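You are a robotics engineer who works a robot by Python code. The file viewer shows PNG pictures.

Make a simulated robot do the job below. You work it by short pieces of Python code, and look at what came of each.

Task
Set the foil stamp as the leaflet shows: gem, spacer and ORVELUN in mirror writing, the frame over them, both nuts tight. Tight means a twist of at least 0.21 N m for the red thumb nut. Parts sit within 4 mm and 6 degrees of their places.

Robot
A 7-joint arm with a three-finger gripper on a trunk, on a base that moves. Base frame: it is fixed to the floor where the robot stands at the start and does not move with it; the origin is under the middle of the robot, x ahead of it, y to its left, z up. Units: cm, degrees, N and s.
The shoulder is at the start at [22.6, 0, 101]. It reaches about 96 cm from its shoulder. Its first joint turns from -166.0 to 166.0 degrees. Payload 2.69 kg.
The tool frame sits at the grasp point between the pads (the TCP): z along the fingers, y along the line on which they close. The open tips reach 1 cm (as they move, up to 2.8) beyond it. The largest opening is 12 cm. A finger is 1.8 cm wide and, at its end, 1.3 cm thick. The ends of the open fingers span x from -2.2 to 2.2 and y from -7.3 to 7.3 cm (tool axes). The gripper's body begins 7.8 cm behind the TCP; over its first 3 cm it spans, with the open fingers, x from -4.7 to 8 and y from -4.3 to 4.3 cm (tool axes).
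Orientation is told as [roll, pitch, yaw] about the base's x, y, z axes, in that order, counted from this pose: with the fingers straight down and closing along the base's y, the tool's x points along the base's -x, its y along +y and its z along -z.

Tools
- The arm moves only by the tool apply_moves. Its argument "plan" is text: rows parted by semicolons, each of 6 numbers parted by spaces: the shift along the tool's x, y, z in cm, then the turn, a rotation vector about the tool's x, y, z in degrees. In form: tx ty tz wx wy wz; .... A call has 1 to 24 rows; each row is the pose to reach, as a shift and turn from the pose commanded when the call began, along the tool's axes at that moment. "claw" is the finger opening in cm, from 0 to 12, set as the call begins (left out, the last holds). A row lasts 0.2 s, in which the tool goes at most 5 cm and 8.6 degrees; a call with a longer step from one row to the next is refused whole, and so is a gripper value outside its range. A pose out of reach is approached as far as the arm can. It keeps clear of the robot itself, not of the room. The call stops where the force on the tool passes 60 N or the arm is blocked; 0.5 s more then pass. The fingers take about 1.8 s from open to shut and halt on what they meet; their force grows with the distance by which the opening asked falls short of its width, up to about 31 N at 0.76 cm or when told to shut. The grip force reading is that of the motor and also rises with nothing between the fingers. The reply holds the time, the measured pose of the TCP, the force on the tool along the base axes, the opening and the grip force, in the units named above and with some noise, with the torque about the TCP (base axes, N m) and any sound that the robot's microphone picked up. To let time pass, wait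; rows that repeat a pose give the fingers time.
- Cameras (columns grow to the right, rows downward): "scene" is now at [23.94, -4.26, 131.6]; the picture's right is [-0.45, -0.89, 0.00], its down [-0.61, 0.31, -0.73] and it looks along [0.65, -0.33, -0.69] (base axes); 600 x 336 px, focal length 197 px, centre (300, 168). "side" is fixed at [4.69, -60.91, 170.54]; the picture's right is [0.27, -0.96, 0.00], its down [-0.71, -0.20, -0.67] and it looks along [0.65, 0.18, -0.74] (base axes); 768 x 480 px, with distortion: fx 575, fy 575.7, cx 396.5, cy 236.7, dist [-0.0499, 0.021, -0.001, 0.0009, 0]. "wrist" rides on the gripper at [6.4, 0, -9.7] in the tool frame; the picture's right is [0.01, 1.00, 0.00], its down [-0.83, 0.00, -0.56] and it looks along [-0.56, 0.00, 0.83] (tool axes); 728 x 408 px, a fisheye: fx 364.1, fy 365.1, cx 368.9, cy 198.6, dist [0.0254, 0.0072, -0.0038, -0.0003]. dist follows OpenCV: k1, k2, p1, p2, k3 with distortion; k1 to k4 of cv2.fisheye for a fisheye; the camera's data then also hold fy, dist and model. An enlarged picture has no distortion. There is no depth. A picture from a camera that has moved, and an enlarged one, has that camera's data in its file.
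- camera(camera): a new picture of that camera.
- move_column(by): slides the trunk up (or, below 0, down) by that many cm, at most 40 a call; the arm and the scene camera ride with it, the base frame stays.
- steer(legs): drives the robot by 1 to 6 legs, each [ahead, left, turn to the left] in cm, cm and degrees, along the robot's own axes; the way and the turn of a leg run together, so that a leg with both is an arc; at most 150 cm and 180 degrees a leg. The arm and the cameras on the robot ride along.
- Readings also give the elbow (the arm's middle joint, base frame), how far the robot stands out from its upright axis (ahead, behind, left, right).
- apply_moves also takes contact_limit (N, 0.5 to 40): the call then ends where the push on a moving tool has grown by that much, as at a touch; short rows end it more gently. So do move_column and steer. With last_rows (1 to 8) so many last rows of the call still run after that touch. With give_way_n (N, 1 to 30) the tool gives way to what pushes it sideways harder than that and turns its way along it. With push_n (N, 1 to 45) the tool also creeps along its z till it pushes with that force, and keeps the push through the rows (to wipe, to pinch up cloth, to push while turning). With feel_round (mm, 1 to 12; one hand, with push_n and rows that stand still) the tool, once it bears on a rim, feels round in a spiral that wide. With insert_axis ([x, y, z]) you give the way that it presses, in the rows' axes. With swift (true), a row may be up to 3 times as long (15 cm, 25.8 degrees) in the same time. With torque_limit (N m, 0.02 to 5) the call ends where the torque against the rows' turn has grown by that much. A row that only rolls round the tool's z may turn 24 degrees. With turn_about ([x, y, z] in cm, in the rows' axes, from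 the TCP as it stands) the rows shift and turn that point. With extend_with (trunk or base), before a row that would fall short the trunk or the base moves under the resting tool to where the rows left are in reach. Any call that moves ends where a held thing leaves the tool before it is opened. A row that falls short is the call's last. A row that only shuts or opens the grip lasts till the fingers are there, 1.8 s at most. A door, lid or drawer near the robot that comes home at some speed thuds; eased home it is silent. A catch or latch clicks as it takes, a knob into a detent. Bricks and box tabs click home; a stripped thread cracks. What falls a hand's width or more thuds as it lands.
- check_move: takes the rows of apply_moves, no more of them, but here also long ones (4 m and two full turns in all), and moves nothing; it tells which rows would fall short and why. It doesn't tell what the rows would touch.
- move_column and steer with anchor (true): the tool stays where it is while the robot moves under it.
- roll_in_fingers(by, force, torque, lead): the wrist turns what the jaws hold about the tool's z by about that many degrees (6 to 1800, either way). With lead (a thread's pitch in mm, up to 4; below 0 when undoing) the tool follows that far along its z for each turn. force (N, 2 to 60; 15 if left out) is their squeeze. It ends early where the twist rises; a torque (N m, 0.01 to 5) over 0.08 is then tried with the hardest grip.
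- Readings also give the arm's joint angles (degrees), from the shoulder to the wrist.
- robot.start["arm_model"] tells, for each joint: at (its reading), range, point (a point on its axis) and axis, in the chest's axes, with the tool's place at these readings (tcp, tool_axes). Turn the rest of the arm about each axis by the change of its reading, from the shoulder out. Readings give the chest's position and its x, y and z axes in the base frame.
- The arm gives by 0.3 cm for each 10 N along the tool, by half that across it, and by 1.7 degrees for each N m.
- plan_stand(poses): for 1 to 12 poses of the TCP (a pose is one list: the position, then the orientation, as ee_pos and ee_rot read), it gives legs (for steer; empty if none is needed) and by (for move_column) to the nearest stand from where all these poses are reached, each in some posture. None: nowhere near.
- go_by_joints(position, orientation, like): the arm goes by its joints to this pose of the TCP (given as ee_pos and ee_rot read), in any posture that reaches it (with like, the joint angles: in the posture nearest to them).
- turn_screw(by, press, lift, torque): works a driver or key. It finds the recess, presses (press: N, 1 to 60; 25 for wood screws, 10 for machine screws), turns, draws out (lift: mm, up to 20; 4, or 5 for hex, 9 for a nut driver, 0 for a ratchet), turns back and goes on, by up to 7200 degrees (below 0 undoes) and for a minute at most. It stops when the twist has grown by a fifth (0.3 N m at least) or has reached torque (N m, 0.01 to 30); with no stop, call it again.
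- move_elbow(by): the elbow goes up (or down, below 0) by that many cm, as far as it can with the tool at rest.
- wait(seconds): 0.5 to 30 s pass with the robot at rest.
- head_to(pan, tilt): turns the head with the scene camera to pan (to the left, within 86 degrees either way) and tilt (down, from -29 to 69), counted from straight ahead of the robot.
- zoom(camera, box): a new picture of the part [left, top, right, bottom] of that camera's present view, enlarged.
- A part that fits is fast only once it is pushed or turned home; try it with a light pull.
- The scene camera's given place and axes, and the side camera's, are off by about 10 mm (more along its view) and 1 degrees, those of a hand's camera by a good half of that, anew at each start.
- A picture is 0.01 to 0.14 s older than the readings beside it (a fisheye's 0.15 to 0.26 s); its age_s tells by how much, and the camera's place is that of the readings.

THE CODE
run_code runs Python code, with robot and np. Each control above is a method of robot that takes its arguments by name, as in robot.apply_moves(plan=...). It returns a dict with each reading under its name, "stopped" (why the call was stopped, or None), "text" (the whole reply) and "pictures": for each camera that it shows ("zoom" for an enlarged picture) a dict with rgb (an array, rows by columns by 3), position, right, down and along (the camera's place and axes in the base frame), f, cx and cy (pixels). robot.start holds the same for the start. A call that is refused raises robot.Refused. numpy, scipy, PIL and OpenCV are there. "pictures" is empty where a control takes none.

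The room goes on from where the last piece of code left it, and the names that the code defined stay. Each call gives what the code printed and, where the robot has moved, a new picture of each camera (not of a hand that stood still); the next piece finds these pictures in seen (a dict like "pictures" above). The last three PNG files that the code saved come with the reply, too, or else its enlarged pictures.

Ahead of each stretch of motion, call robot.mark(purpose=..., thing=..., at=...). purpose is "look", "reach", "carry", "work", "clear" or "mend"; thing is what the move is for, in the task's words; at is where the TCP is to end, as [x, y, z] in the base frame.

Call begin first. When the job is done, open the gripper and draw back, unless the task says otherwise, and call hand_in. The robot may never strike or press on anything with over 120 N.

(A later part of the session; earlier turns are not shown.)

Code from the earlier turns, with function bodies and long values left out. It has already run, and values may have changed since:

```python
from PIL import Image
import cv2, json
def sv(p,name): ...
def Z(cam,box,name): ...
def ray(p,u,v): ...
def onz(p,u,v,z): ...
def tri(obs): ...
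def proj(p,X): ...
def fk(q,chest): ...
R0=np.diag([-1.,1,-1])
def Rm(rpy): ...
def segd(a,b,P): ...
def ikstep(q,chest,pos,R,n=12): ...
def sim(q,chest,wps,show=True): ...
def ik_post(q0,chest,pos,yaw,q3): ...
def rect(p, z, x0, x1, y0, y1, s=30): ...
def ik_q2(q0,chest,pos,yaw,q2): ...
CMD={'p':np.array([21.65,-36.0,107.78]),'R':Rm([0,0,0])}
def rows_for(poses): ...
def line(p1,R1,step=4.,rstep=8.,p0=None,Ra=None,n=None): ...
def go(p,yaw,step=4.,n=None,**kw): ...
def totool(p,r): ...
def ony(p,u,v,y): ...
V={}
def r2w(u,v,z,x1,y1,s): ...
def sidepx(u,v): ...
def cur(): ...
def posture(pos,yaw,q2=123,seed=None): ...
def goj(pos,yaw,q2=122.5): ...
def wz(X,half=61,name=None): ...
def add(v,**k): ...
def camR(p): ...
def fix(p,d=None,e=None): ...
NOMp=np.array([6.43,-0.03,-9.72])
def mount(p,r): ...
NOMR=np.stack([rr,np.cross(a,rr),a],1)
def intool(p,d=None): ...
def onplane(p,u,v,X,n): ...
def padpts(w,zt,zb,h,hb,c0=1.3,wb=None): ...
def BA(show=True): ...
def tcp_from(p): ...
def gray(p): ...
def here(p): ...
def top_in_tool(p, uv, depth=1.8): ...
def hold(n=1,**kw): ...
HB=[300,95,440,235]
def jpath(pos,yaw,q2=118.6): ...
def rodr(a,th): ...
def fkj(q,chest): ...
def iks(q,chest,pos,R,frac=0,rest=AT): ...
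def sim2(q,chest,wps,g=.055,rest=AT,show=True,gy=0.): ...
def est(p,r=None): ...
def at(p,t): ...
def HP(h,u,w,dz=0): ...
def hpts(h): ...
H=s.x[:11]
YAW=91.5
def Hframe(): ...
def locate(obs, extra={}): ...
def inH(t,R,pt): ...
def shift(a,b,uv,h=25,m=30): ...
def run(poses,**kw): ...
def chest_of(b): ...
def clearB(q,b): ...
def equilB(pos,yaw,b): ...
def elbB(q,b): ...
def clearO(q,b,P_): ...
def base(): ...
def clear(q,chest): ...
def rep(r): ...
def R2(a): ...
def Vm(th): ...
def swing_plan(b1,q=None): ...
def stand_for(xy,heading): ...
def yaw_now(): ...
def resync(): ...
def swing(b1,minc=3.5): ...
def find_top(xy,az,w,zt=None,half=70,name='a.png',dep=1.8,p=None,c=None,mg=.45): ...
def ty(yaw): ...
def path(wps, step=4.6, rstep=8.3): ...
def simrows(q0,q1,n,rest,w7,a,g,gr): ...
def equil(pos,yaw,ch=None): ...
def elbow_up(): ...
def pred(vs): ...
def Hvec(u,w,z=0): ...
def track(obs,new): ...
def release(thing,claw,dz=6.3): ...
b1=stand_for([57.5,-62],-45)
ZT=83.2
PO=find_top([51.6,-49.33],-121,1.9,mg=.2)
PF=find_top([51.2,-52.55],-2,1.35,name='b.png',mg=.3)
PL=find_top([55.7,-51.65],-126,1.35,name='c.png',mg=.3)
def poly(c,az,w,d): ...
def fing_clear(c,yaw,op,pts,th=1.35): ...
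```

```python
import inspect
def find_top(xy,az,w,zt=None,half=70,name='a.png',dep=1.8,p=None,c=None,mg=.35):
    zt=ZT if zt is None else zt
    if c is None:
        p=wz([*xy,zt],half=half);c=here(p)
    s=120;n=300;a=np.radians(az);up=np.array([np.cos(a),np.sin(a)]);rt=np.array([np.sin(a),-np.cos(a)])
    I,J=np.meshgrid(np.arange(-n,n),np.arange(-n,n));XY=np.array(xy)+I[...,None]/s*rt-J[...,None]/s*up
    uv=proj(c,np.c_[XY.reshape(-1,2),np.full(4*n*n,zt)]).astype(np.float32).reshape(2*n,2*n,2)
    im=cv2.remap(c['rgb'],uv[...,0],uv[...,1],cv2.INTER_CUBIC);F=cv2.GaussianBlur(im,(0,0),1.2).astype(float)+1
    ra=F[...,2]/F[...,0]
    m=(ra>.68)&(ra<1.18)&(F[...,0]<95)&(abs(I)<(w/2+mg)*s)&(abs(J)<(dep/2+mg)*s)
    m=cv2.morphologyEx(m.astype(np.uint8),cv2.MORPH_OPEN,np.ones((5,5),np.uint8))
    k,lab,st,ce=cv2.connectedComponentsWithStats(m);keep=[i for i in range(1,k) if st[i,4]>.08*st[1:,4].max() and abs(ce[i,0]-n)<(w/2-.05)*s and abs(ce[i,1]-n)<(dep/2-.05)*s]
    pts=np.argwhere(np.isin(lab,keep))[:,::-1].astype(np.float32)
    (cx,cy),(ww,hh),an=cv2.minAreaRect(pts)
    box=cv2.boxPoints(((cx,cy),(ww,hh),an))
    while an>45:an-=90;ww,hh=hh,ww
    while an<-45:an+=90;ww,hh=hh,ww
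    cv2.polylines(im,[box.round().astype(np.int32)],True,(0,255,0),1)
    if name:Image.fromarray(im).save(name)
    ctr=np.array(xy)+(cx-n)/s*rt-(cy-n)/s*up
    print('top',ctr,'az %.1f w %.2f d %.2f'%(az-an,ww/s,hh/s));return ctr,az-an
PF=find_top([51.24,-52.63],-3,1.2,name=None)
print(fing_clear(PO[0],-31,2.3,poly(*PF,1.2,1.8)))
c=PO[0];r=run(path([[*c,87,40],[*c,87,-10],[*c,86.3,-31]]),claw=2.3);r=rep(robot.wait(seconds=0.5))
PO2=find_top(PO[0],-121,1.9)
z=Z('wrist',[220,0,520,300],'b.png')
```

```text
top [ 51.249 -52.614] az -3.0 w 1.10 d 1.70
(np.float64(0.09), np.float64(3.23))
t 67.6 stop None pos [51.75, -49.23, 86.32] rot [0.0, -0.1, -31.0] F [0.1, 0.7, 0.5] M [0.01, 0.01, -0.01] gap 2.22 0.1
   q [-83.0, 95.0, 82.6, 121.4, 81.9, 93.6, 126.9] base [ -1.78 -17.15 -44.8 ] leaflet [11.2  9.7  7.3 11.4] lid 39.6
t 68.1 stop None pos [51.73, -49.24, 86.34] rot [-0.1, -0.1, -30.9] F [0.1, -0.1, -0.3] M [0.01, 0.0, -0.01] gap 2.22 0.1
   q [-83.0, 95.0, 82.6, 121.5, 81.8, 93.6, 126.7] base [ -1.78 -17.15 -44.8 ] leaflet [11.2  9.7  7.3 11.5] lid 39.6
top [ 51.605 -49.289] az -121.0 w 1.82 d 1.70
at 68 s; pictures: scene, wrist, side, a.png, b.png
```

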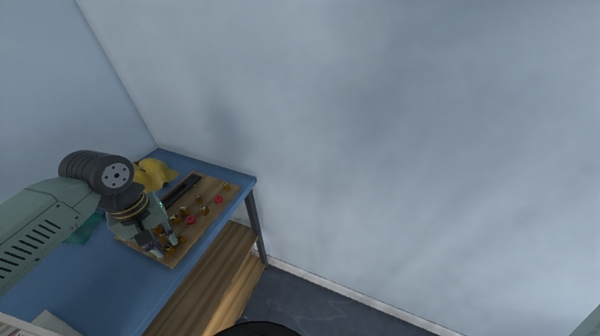

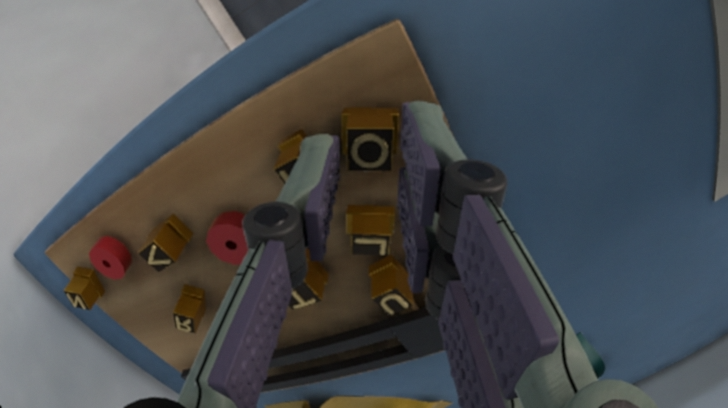

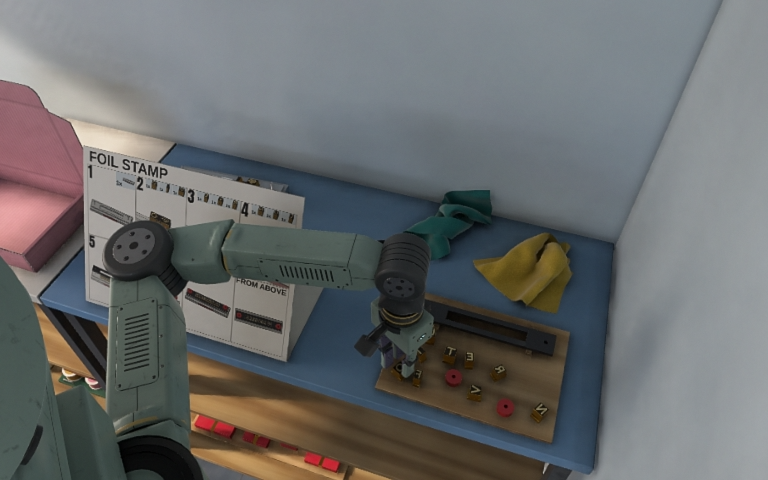

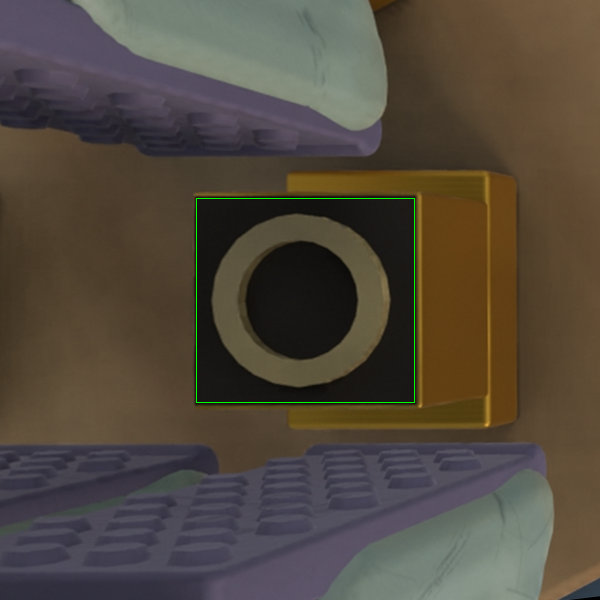

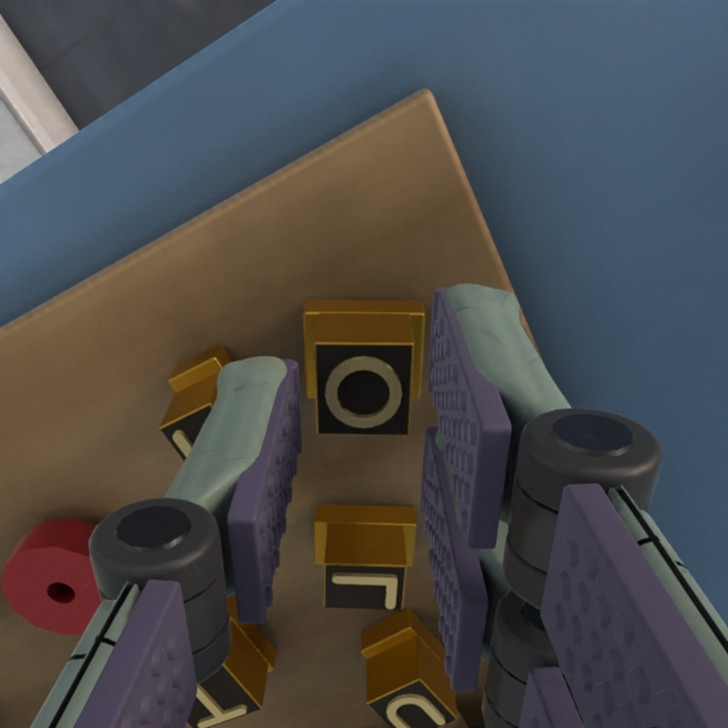

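```python
def tx(yaw): a=np.radians(yaw);return -np.array([np.cos(a),np.sin(a)])
def held(name,w,z0=1.4):
    # top face of the held piece in the tool frame
    p=Z('wrist',HB,'b.png');V[name]=p;c=intool(p)
    for k in('position','right','down','along'):c[k]=R0@c[k]
    ctr,az=find_top([0,0],-90,w,zt=-z0,c=c,mg=.3)
    return np.array([-ctr[0],ctr[1],z0]),az+90
def grasp(c,yaw,dx=0,dy=0):
    r=go([*(c+dx*tx(yaw)+dy*ty(yaw)),84.65],yaw,n=1,contact_limit=4) if np.linalg.norm(c+dx*tx(yaw)+dy*ty(yaw)-CMD['p'][:2])<.05 else run([(np.r_[c+dx*tx(yaw)+dy*ty(yaw),z],Rm([0,0,yaw])) for z in(CMD['p'][2]-.3,84.65)],contact_limit=4)
    assert not r['stopped']
    hold(1,claw=1.45);return rep(robot.wait(seconds=0.5))
r=grasp(PO2[0],-31,.06,.05)
HO_=held('O_held',1.9);print(HO_)
```

```text
t 69.3 stop None pos [51.84, -49.27, 84.6] rot [-0.1, 0.1, -30.6] F [0.0, 0.0, -0.3] M [0.01, 0.05, -0.03] gap 2.22 0.0
   q [-83.0, 93.9, 84.6, 121.9, 83.8, 92.4, 126.6] base [ -1.78 -17.15 -44.8 ] leaflet [10.8  9.3  6.7 11.4] lid 39.5
t 70.0 stop None pos [51.83, -49.27, 84.6] rot [0.0, 0.0, -30.8] F [0.0, -0.5, 1.1] M [-0.03, 0.01, 0.01] gap 1.81 12.0
   q [-83.0, 93.9, 84.6, 121.9, 83.8, 92.4, 126.6] base [ -1.78 -17.15 -44.8 ] leaflet [10.8  9.3  6.7 11.4] lid 39.5
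t 70.5 stop None pos [51.83, -49.27, 84.6] rot [0.0, 0.0, -30.8] F [0.5, 0.4, 0.1] M [-0.01, -0.03, -0.02] gap 1.81 11.6
   q [-83.0, 93.9, 84.6, 121.9, 83.8, 92.4, 126.6] base [ -1.78 -17.15 -44.8 ] leaflet [10.8  9.3  6.7 11.4] lid 39.5
top [0.154 0.163] az -90.0 w 2.17 d 2.06
(array([-0.154,  0.163,  1.4  ]), 0.0)
at 71 s; pictures: scene, wrist, side, b.png, a.png
```

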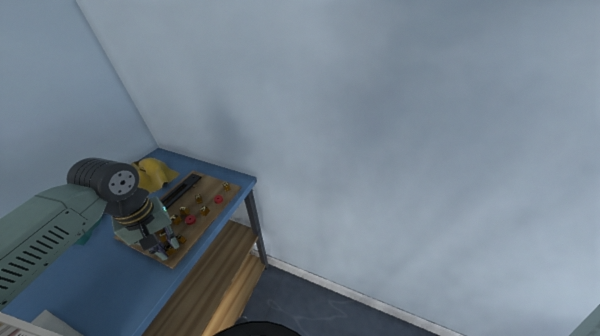

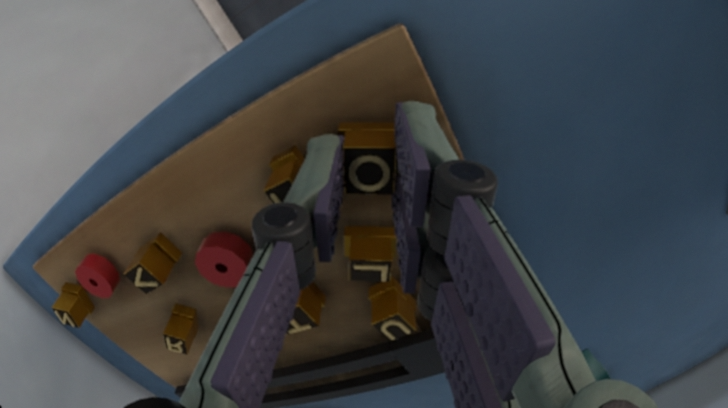

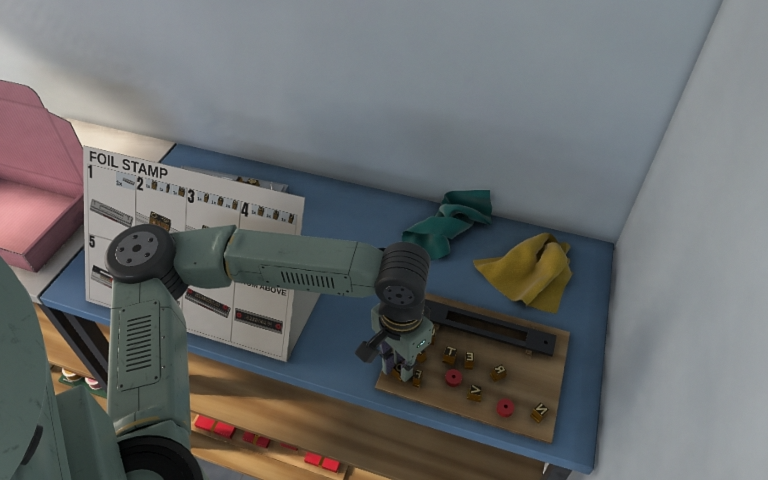

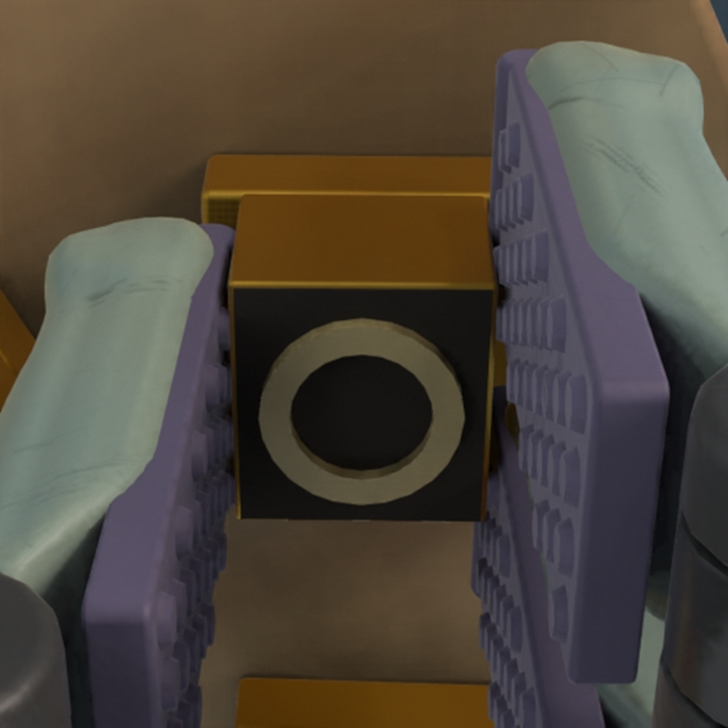

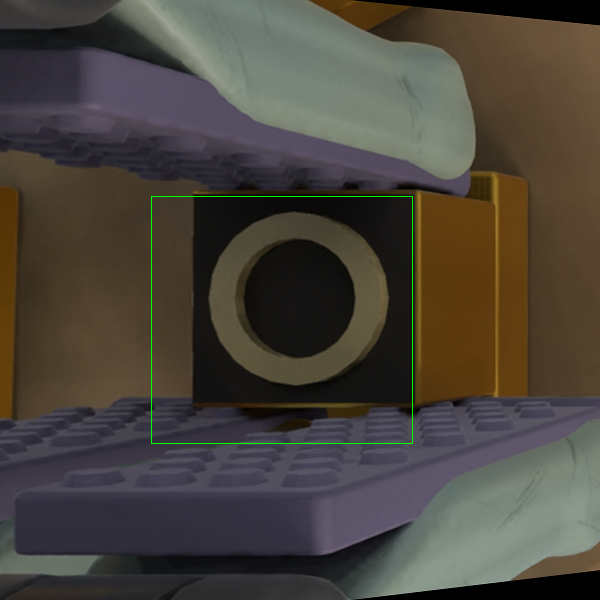

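```python
P_=top_in_tool(V['O_held'],[(228,286),(496,287),(486,521),(237,519)])
HD=-7.0
def carry(thing,u,by=None):
    tgt=HP(H,u,-.4,0);robot.mark(purpose='carry',thing=thing,at=[float(tgt[0]),float(tgt[1]),85.7])
    b=base();p=CMD['p'].copy();y0=yaw_now();y1=YAW-(HD-b[2]);y0+=360*round((y1+20-y0)/360)
    by=float(np.clip(-1-0.5*tgt[1],-4,1)) if by is None else by
    rel=R2(-HD)@(tgt[:2]-[11.5,by]);e=b[:2]+R2(b[2])@rel;print('carry point',e)
    run(path([[p[0],p[1],86.2,y0],[p[0],p[1],88.3,y0],[e[0],e[1],91.6,y1]]))
    elbow_up()
    r=swing(stand_for(tgt[:2],HD))
    V['c1']=Z('wrist',[220,0,520,300],'a.png');pred(['c1']);return r
r=carry('letter O',-0.6)
```

```text
centre [ 0.045 -0.013  1.384] width 1.8631378447159161 ang -0.1502484062196528 -0.40234915687489287
carry point [ 56.686 -62.578]
t 73.7 stop None pos [56.75, -62.51, 91.87] rot [0.0, 0.1, 54.0] F [-0.5, 0.1, -0.9] M [-0.04, 0.02, -0.02] gap 1.81 12.1
   q [-60.4, 106.0, 86.9, 96.6, 73.7, 91.1, 44.1] base [ -1.78 -17.15 -44.8 ] leaflet [10.5  9.   9.4 24.3] lid 49.7
t 74.8 stop None pos [56.72, -62.55, 91.87] rot [0.0, 0.0, 54.0] F [-1.1, -0.1, -0.3] M [0.02, -0.02, -0.03] gap 1.81 11.5
   q [-58.6, 123.4, 103.2, 96.5, 57.1, 75.3, 51.5] base [ -1.78 -17.15 -44.8 ] leaflet [18.5 17.  16.  24.4] lid 55.3
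leg [ 4.824 21.026] 37.8 clr [11.741 10.414  6.347  5.349] tcp [[56.7, -62.6], [65.6, -52.0], [73.1, -40.2], [79.0, -27.7], [83.2, -14.4], [85.5, -0.7]]
steer None
t 77.8 stop None pos [85.63, -1.38, 91.74] rot [-0.1, 0.1, 91.3] F [-0.1, 0.5, -0.7] M [0.0, -0.01, 0.0] gap 1.81 12.3
   q [-58.7, 123.3, 103.1, 96.5, 57.2, 75.5, 51.5] base [11.49 -1.07 -7.7 ] leaflet [12.  11.3  8.7 13.1] lid 14.9
c1 {'sRb': (291, 5), 'sRf': (411, 5), 'sLb': (313, 556), 'sLf': (393, 556), 'jRb': (246, 4), 'jRf': (455, 5), 'jLb': (284, 555), 'jLf': (422, 556), 'eLb': (292, 671), 'eLf': (415, 672), 'tL': (352, 692), 'fLb': (314, 541), 'fLf': (392, 542)}
at 78 s; pictures: scene, wrist, side, a.png
```

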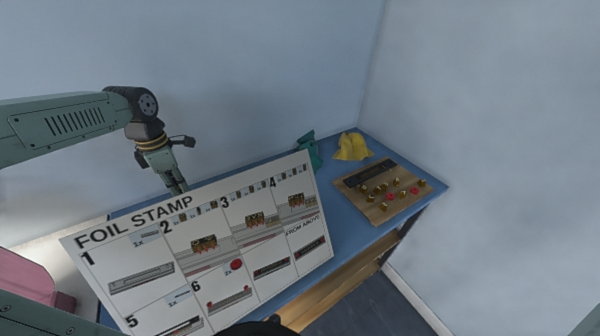

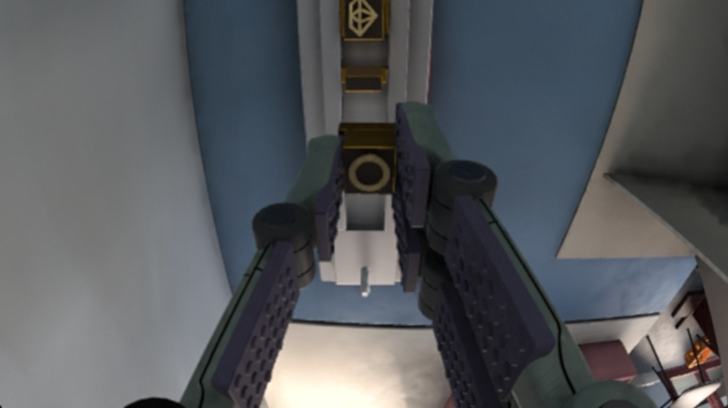

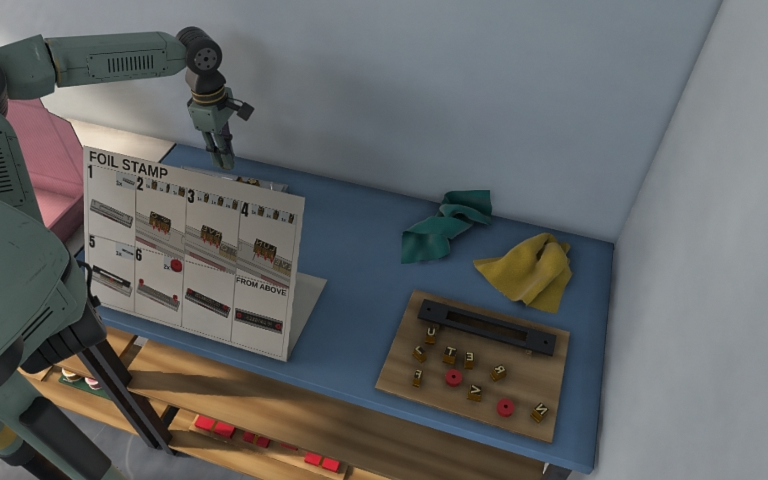

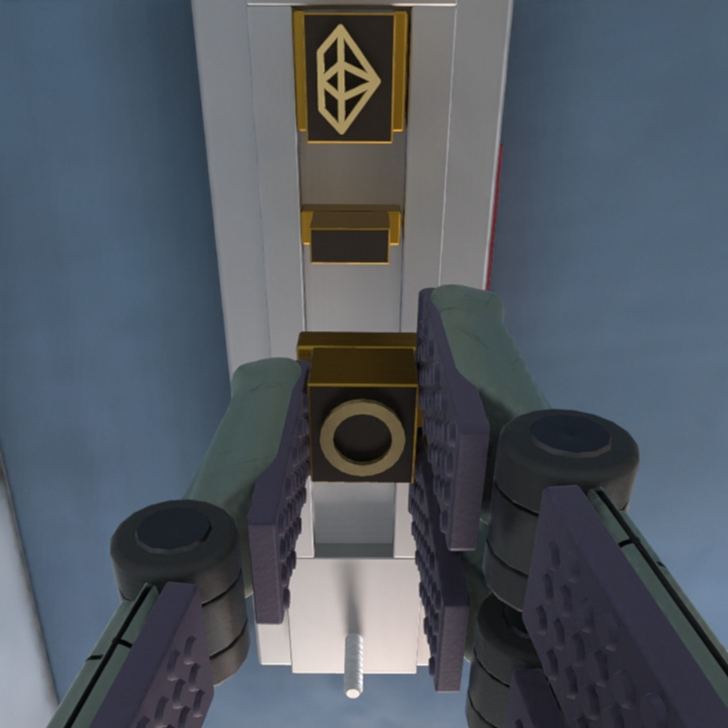

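```python
t,R=locate({'c1':dict(sRb=(292,6),sRf=(411,6),jRb=(247,4),jRf=(456,4),sLb=(314,558),sLf=(394,558),eLb=(293,673),eLf=(416,673),tL=(353,693))})
off=t-CMD['p'];ZH=H[2]-.73+2.3
def toH(X): o,M=Hframe();return M@(np.array(X)-o)
def in_slot(u,w,t,name='b.png'):
    X=HP(H,u,0,0);p=wz([X[0],X[1],ZH],half=70);ctr,az=find_top(X[:2],1.5,w,zt=ZH,c=at(p,t),name=name,mg=.25);e=toH([*ctr,ZH]);print('   in holder',e);return e
c=at(V['c1'],t);print([toH(onz(c,*uv,ZH)) for uv in[(310,228),(390,228),(389,264),(311,264),(304,13),(392,142)]])
uL=toH(onz(c,350,264,ZH))[0]
def hover(u,w,bottom,off,h=.3):
    tgt=HP(H,u,w,bottom+h)-off
    run([(tgt+Hvec(.15,-.1,1.6),Rm([0,0,YAW])),(tgt,Rm([0,0,YAW]))]);r=rep(robot.wait(seconds=0.5))
    V['h1']=Z('wrist',[270,20,470,220],'a.png');V['h2']=Z('wrist',[270,170,470,370],'b.png');pred(['h1','h2'])
hover(uL+.22+.95+.045,-.18,3.69,off)
```

```text
TCP-cmd [ 0.023  0.002 -0.054] rot [-0.038 -0.001 -0.07 ] res [-0.9 -1.   0.9 -0.7 -0.3  0.9  0.4  1.4 -0.1 -1.1 -0.2 -0.8 -0.5 -0.2  0.2  0.4  0.3  0.8]
[array([-3.171,  0.915,  1.57 ]), array([-3.178, -0.847,  1.57 ]), array([-2.385, -0.844,  1.57 ]), array([-2.378,  0.919,  1.57 ]), array([-7.175,  0.893,  1.57 ]), array([-4.918, -0.847,  1.57 ])]
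t 79.2 stop None pos [85.67, -1.46, 86.92] rot [-0.1, 0.1, 91.3] F [-0.5, -0.4, -1.2] M [0.01, 0.0, -0.01] gap 1.81 12.2
   q [-59.3, 113.1, 99.9, 98.7, 68.1, 77.4, 46.0] base [11.49 -1.07 -7.7 ] leaflet [ 8.4  7.4  3.9 13.1] lid 10.1
t 79.7 stop None pos [85.67, -1.46, 86.92] rot [-0.1, 0.1, 91.3] F [-0.2, 0.3, -1.1] M [-0.01, 0.03, 0.01] gap 1.81 12.3
   q [-59.3, 113.1, 99.9, 98.7, 68.1, 77.5, 46.0] base [11.49 -1.07 -7.7 ] leaflet [ 8.4  7.4  3.9 13.1] lid 10.1
h1 {}
h2 {'sLb': (272, 389), 'sLf': (425, 390), 'jLb': (215, 388), 'jLf': (482, 390), 'eLb': (233, 584), 'eLf': (465, 585), 'tL': (347, 653), 'fLb': (274, 356), 'fLf': (424, 357)}
at 80 s; pictures: scene, wrist, side, a.png, b.png
```

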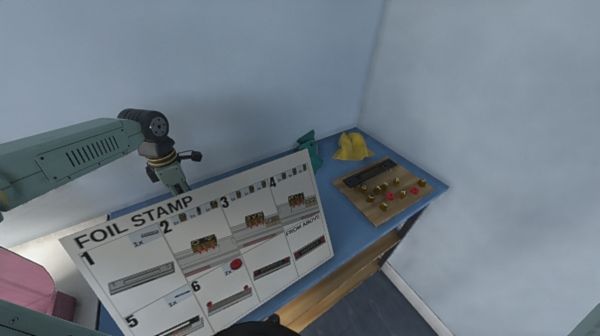

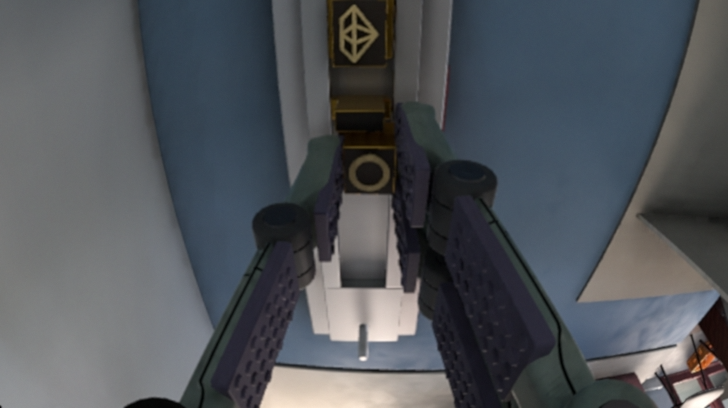

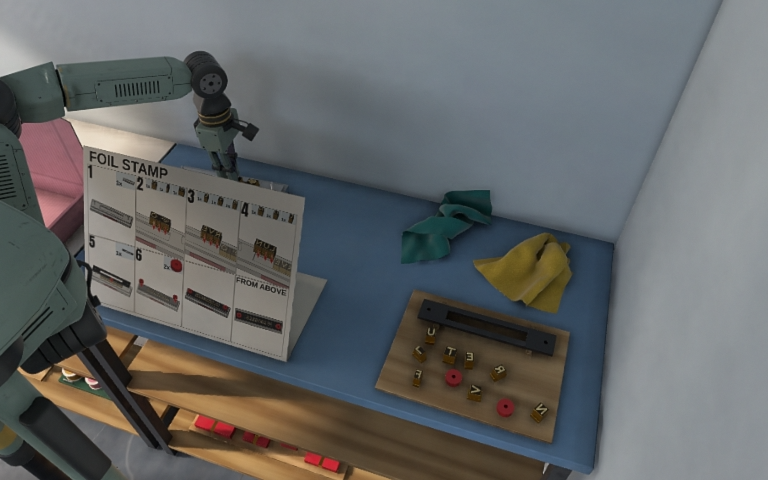

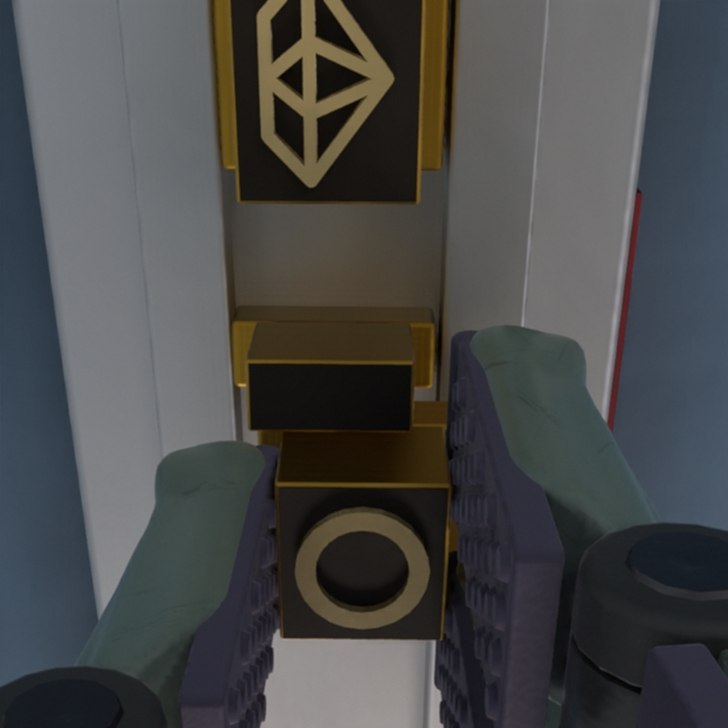

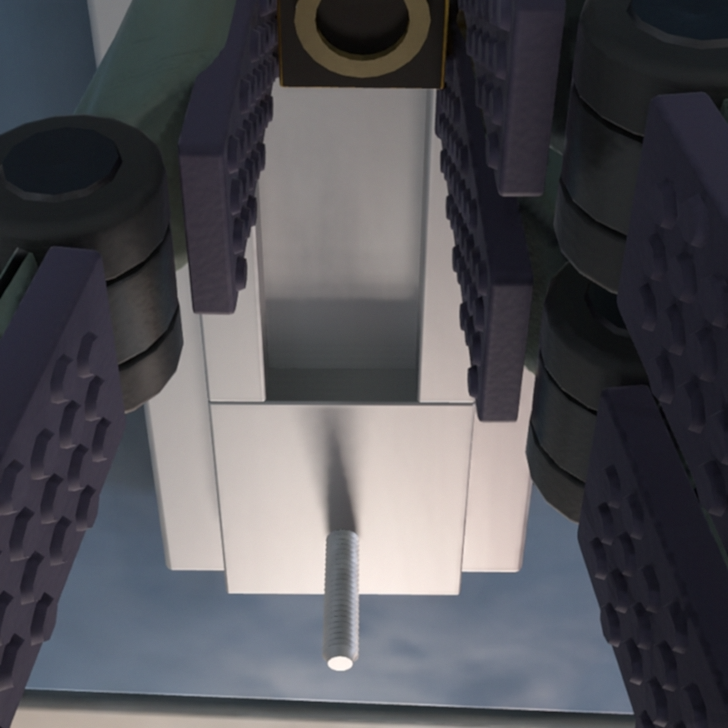

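```python
EX=dict(gb=HP(H,-4.92,.905,1.57),gf=HP(H,-4.92,-.86,1.57),pb=HP(H,-3.17,.92,1.57),pf=HP(H,-3.175,-.855,1.57))
t,R=locate({'h1':dict(gb=(237,202),gf=(420,203),pb=(248,362),pf=(414,362)),'h2':dict(sLb=(265,402),sLf=(419,403),jLb=(210,401),jLf=(474,404),eLb=(228,594),eLf=(460,596),tL=(340,663))},EX)
P_=top_in_tool(V['h1'],[(276,485),(450,486),(444,639),(281,638)])
e=inH(t,R,P_.mean(0)+[0,0,2.3]);print(e,'gap to spacer',e[0]-.95-uL)
c=intool(V['h1']);zr=t[2]-H[2];print(onz(c,224,250,zr),onz(c,445,250,zr),onz(c,235,420,zr),onz(c,432,700,zr))
```

```text
TCP-cmd [-0.127 -0.199  0.065] rot [-0.596 -0.131 -0.104] res [ 2.8 -4.8 -1.3 -5.2 -1.   6.9 -0.5  7.1  0.5 -1.9 -0.6 -2.  -0.6 -1.3  0.6 -2.7 -0.4  1.  -0.3  0.5  0.5  1.5]
centre [ 0.013 -0.007  1.449] width 1.8721307760908936 ang -0.15200678938096907 -0.35415645809311186
[-1.427 -0.317  0.361] gap to spacer 0.004374398495640808
[ 2.592 -1.609  4.11 ] [2.613 0.899 4.11 ] [ 0.539 -1.587  4.11 ] [-3.687  1.011  4.11 ]
at 80 s; pictures: none, as the robot has not moved
```

```python
t,R=locate({'h1':dict(gb=(237,202),gf=(420,203)),'h2':dict(sLb=(265,402),sLf=(419,403),jLb=(210,401),jLf=(474,404),eLb=(228,594),eLf=(460,596),tL=(340,663))},EX)
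e=inH(t,R,P_.mean(0)+[0,0,2.3]);print(e)
def atR(p,t,R):
    q=dict(p);q['position']=t+R@NOMp;q['right'],q['down'],q['along']=(R@NOMR).T;return fix(q)
c=atR(V['h1'],t,R);print([toH(onz(c,330,v,H[2]+z)) for v,z in[(309,-.73),(322,-.03),(362,1.57),(430,1.57)]],toH(onz(c,425,386,H[2]-.03)))
print([toH(onz(c,*uv,H[2])) for uv in[(224,250),(445,250),(235,420),(432,700)]])
z=Z('wrist',[305,70,427,192],'a.png');z=Z('side',[200,150,280,200],'b.png')
```

```text
TCP-cmd [-0.128 -0.235 -0.071] rot [ 0.039 -0.123 -0.106] res [ 1.1  0.3 -0.8 -0.1  0.3 -0.5 -0.5 -0.5 -1.   0.2  0.8 -1.2 -0.3 -0.1 -0.3 -0.6  0.5  2.2]
[-1.422 -0.318  0.225]
[array([-3.149,  0.092, -0.73 ]), array([-3.217,  0.073, -0.03 ]), array([-3.315,  0.028,  1.57 ]), array([-2.553,  0.037,  1.57 ])] [-2.443 -1.058 -0.03 ]
[array([-4.044,  1.254,  0.   ]), array([-4.052, -1.23 ,  0.   ]), array([-2.012,  1.244,  0.   ]), array([ 2.177, -1.303,  0.   ])]
at 80 s; pictures: a.png, b.png
```

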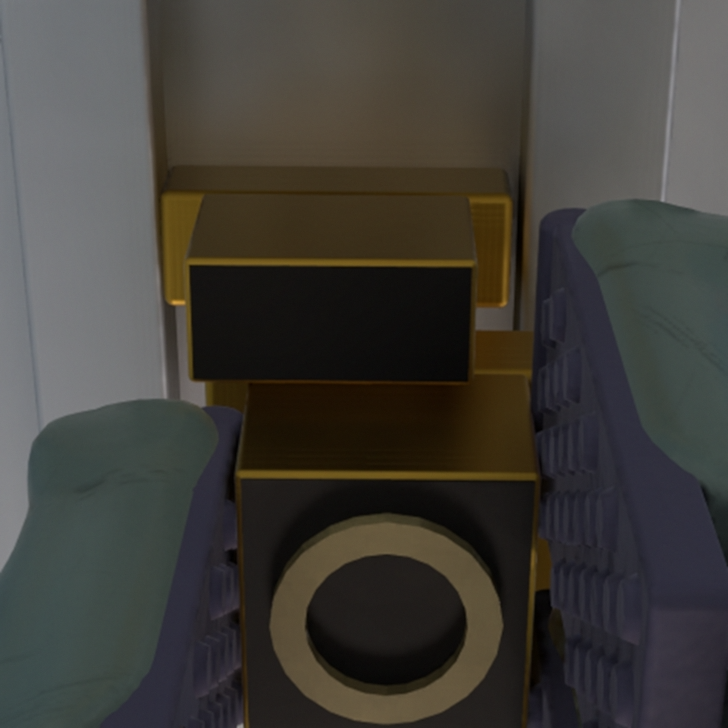

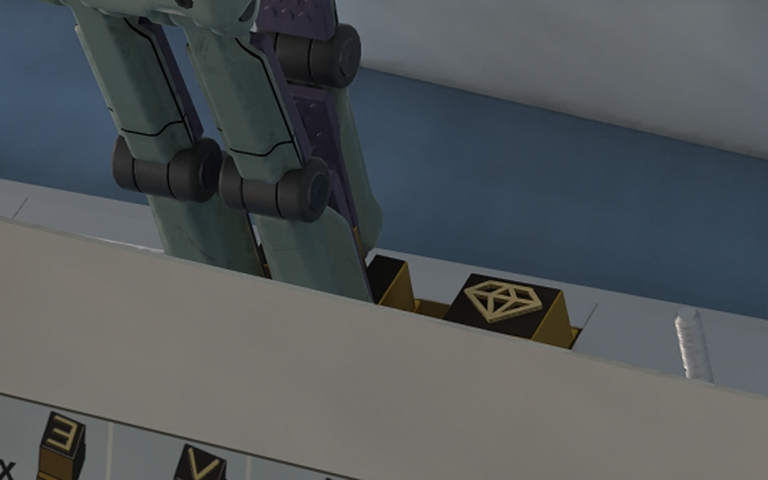

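```python
p=CMD['p']+Hvec(.22,.315)
r=run([(p,CMD['R']),(p,CMD['R']),(p+[0,0,-.225-.73+.1],CMD['R'])],contact_limit=4);r=rep(robot.wait(seconds=0.5))
V['h1']=Z('wrist',[270,20,470,220],'a.png');V['h2']=Z('wrist',[270,170,470,370],'b.png');print(CMD['p'],p)
```

```text
t 80.9 stop None pos [86.05, -1.17, 85.95] rot [0.0, 0.1, 91.2] F [0.2, 1.2, -1.6] M [0.01, 0.05, -0.03] gap 1.81 12.2
   q [-59.5, 109.4, 98.1, 98.0, 71.5, 79.8, 45.6] base [11.5  -1.07 -7.7 ] leaflet [ 7.4  6.3  2.7 13.5] lid 8.5
t 81.4 stop None pos [86.05, -1.18, 85.97] rot [0.0, 0.0, 91.3] F [-0.7, -0.7, -0.3] M [0.0, 0.03, -0.03] gap 1.81 11.9
   q [-59.5, 109.5, 98.1, 98.1, 71.5, 79.8, 45.5] base [11.49 -1.07 -7.7 ] leaflet [ 7.4  6.3  2.8 13.4] lid 8.5
[86.061 -1.041 85.96 ] [86.061 -1.041 86.815]
at 81 s; pictures: scene, wrist, side, a.png, b.png
```

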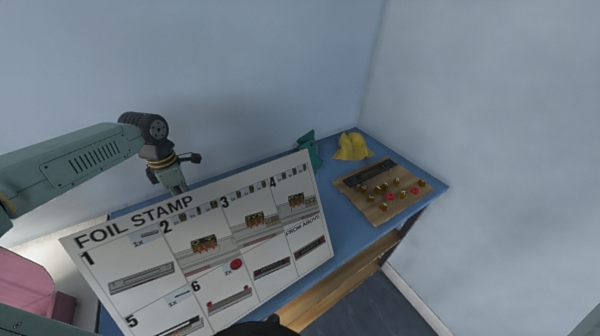

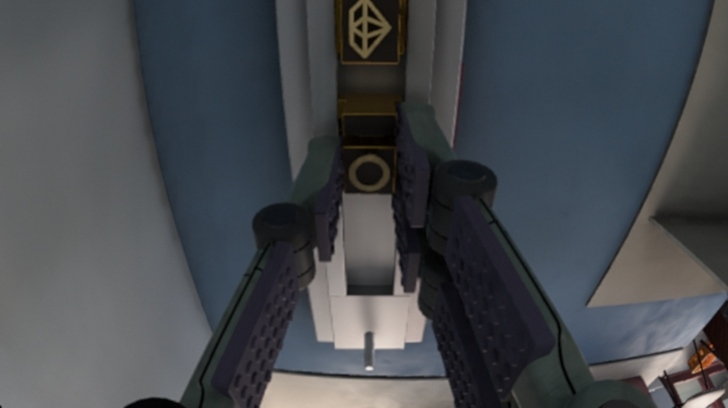

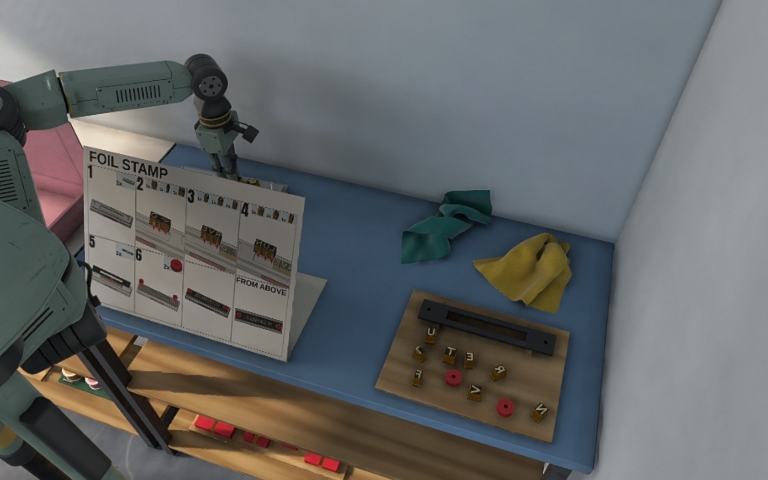

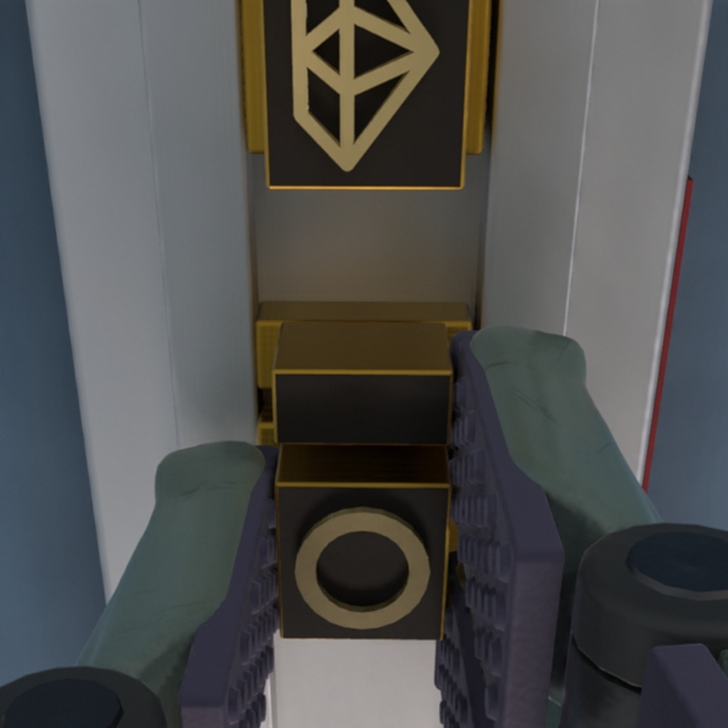

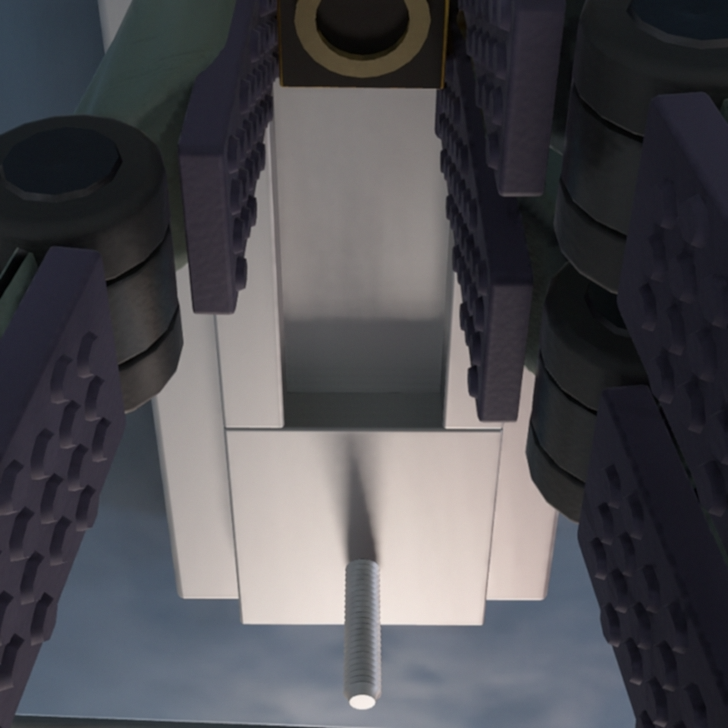

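```python
t,R=locate({'h1':dict(gb=(267,188),gf=(464,188)),'h2':dict(sLb=(283,429),sLf=(444,429),jLb=(225,429),jLf=(502,430),eLb=(242,624),eLf=(484,625),tL=(362,702))},EX)
e=inH(t,R,P_.mean(0)+[0,0,2.3]);print(e)
p=CMD['p']+Hvec(-3.2-e[0],-e[1]-.005,-.68-e[2])
r=run(line(p,CMD['R'],n=4),contact_limit=3);r=rep(robot.wait(seconds=0.5))
V['h1']=Z('wrist',[270,0,490,220],'a.png');pred(['h1'])
```

```text
TCP-cmd [-0.079 -0.134 -0.065] rot [ 0.13  -0.036 -0.081] res [ 0.5 -0.  -0.4  0.4  0.3 -0.9 -0.3 -0.3 -0.6 -1.1  0.6 -1.1 -0.1  0.5 -0.8  0.4  0.7  1.9]
[-1.097  0.035 -0.624]
t 82.9 stop stopped in row 4: the force on the tool changed by as much as was asked; the commanded pose now lies on the row's line, as far along as the tool got pos [85.92, -2.92, 85.96] rot [-0.1, 0.0, 91.2] F [-0.2, 1.4, -0.3] M [0.01, 0.01, -0.01] gap 1.81 11.9
   q [-57.7, 109.5, 98.2, 98.2, 71.5, 79.6, 43.7] base [11.5  -1.07 -7.7 ] leaflet [ 6.6  5.4  2.7 13.5] lid 9.1
t 83.4 stop None pos [85.91, -2.91, 85.94] rot [-0.1, 0.0, 91.3] F [0.0, 0.7, -1.3] M [0.04, 0.0, 0.03] gap 1.81 12.6
   q [-57.7, 109.5, 98.2, 98.2, 71.5, 79.6, 43.7] base [11.5  -1.07 -7.7 ] leaflet [ 6.6  5.4  2.7 13.5] lid 9.1
h1 {'sRb': (223, 158), 'sRf': (450, 159), 'jRb': (140, 158), 'jRf': (533, 159)}
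at 83 s; pictures: scene, wrist, side, a.png
```

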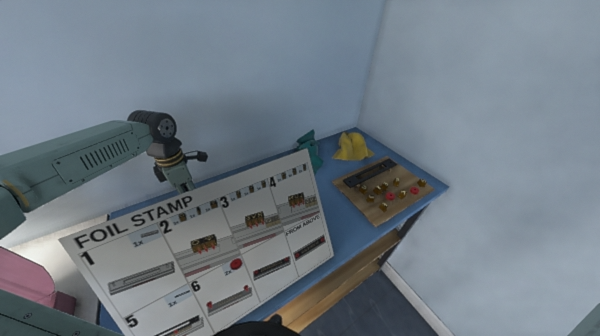

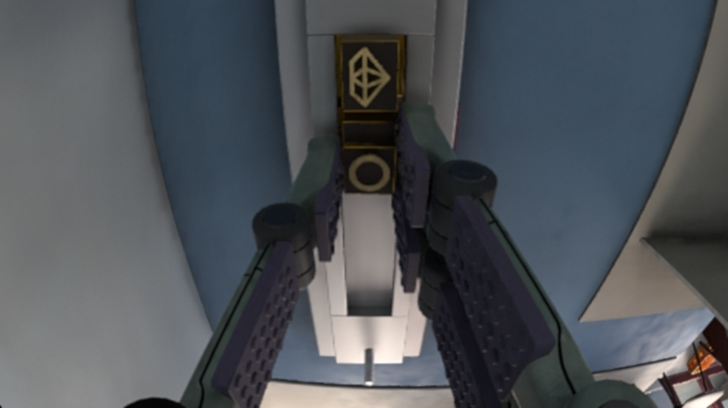

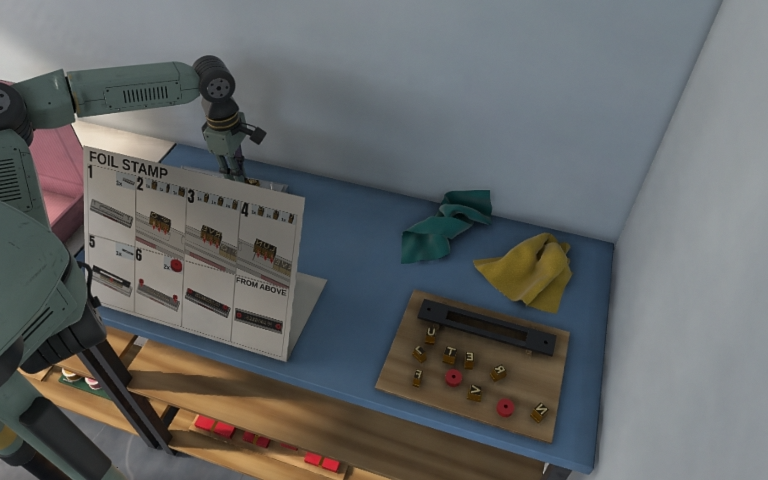

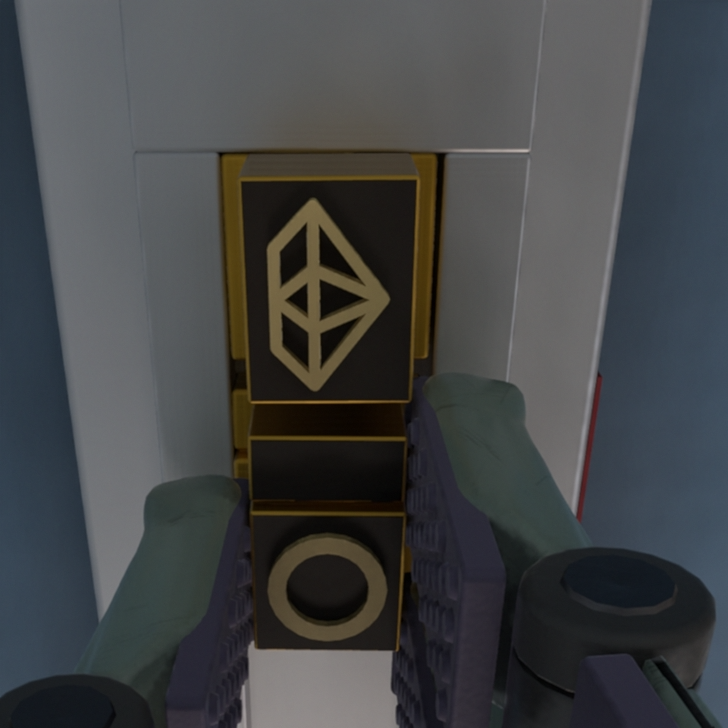

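```python
V['h2']=Z('wrist',[270,200,470,400],'b.png')
t,R=locate({'h1':dict(sRb=(219,153),sRf=(446,153),jRb=(134,152),jRf=(529,152))})
P_=top_in_tool(V['h1'],[(249,513),(406,514),(401,650),(254,649)])
e=inH(t,R,P_.mean(0)+[0,0,2.3]);print(e)
c=atR(V['h1'],t,R);print([toH(onz(c,*uv,ZH)) for uv in[(240,178),(419,177),(413,402),(247,402),(248,436),(407,438),(403,502)]])
p=CMD['p']+Hvec(.04,-e[1]-.03);Rn=Rm([0,0,YAW-1])
r=run([(p,Rn),(p+Hvec(-.26,0),Rn),(p+Hvec(-.52,0,-.03),Rn)],contact_limit=3);r=rep(robot.wait(seconds=0.5))
V['h1']=Z('wrist',[270,0,490,220],'a.png')
```

```text
TCP-cmd [-0.048  0.063 -0.03 ] rot [ 0.003  0.019 -0.058] res [-0.8 -0.7 -0.3 -0.3  0.7  0.2  0.4  0.8]
centre [ 0.132 -0.009  1.238] width 1.8447945196673807 ang -0.10957402289448676 -0.515298611575731
[-2.894  0.037 -0.428]
[array([-7.28 ,  0.906,  1.57 ]), array([-7.292, -0.848,  1.57 ]), array([-5.016, -0.896,  1.57 ]), array([-5.013,  0.927,  1.57 ]), array([-4.62 ,  0.932,  1.57 ]), array([-4.6  , -0.849,  1.57 ]), array([-3.818, -0.837,  1.57 ])]
t 84.4 stop None pos [86.01, -3.31, 85.82] rot [0.1, -0.2, 90.6] F [0.9, 1.8, 0.1] M [0.09, 0.03, 0.0] gap 1.81 12.0
   q [-57.2, 109.5, 98.2, 98.3, 71.7, 79.6, 43.7] base [11.5  -1.06 -7.6 ] leaflet [ 6.4  5.3  2.7 13.5] lid 9.2
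t 84.9 stop None pos [86.01, -3.31, 85.82] rot [0.1, -0.3, 90.6] F [0.1, 2.1, 0.1] M [0.1, -0.03, 0.01] gap 1.81 11.8
   q [-57.2, 109.5, 98.3, 98.3, 71.7, 79.6, 43.7] base [11.49 -1.06 -7.6 ] leaflet [ 6.4  5.3  2.7 13.5] lid 9.2
at 85 s; pictures: scene, wrist, side, b.png, a.png
```

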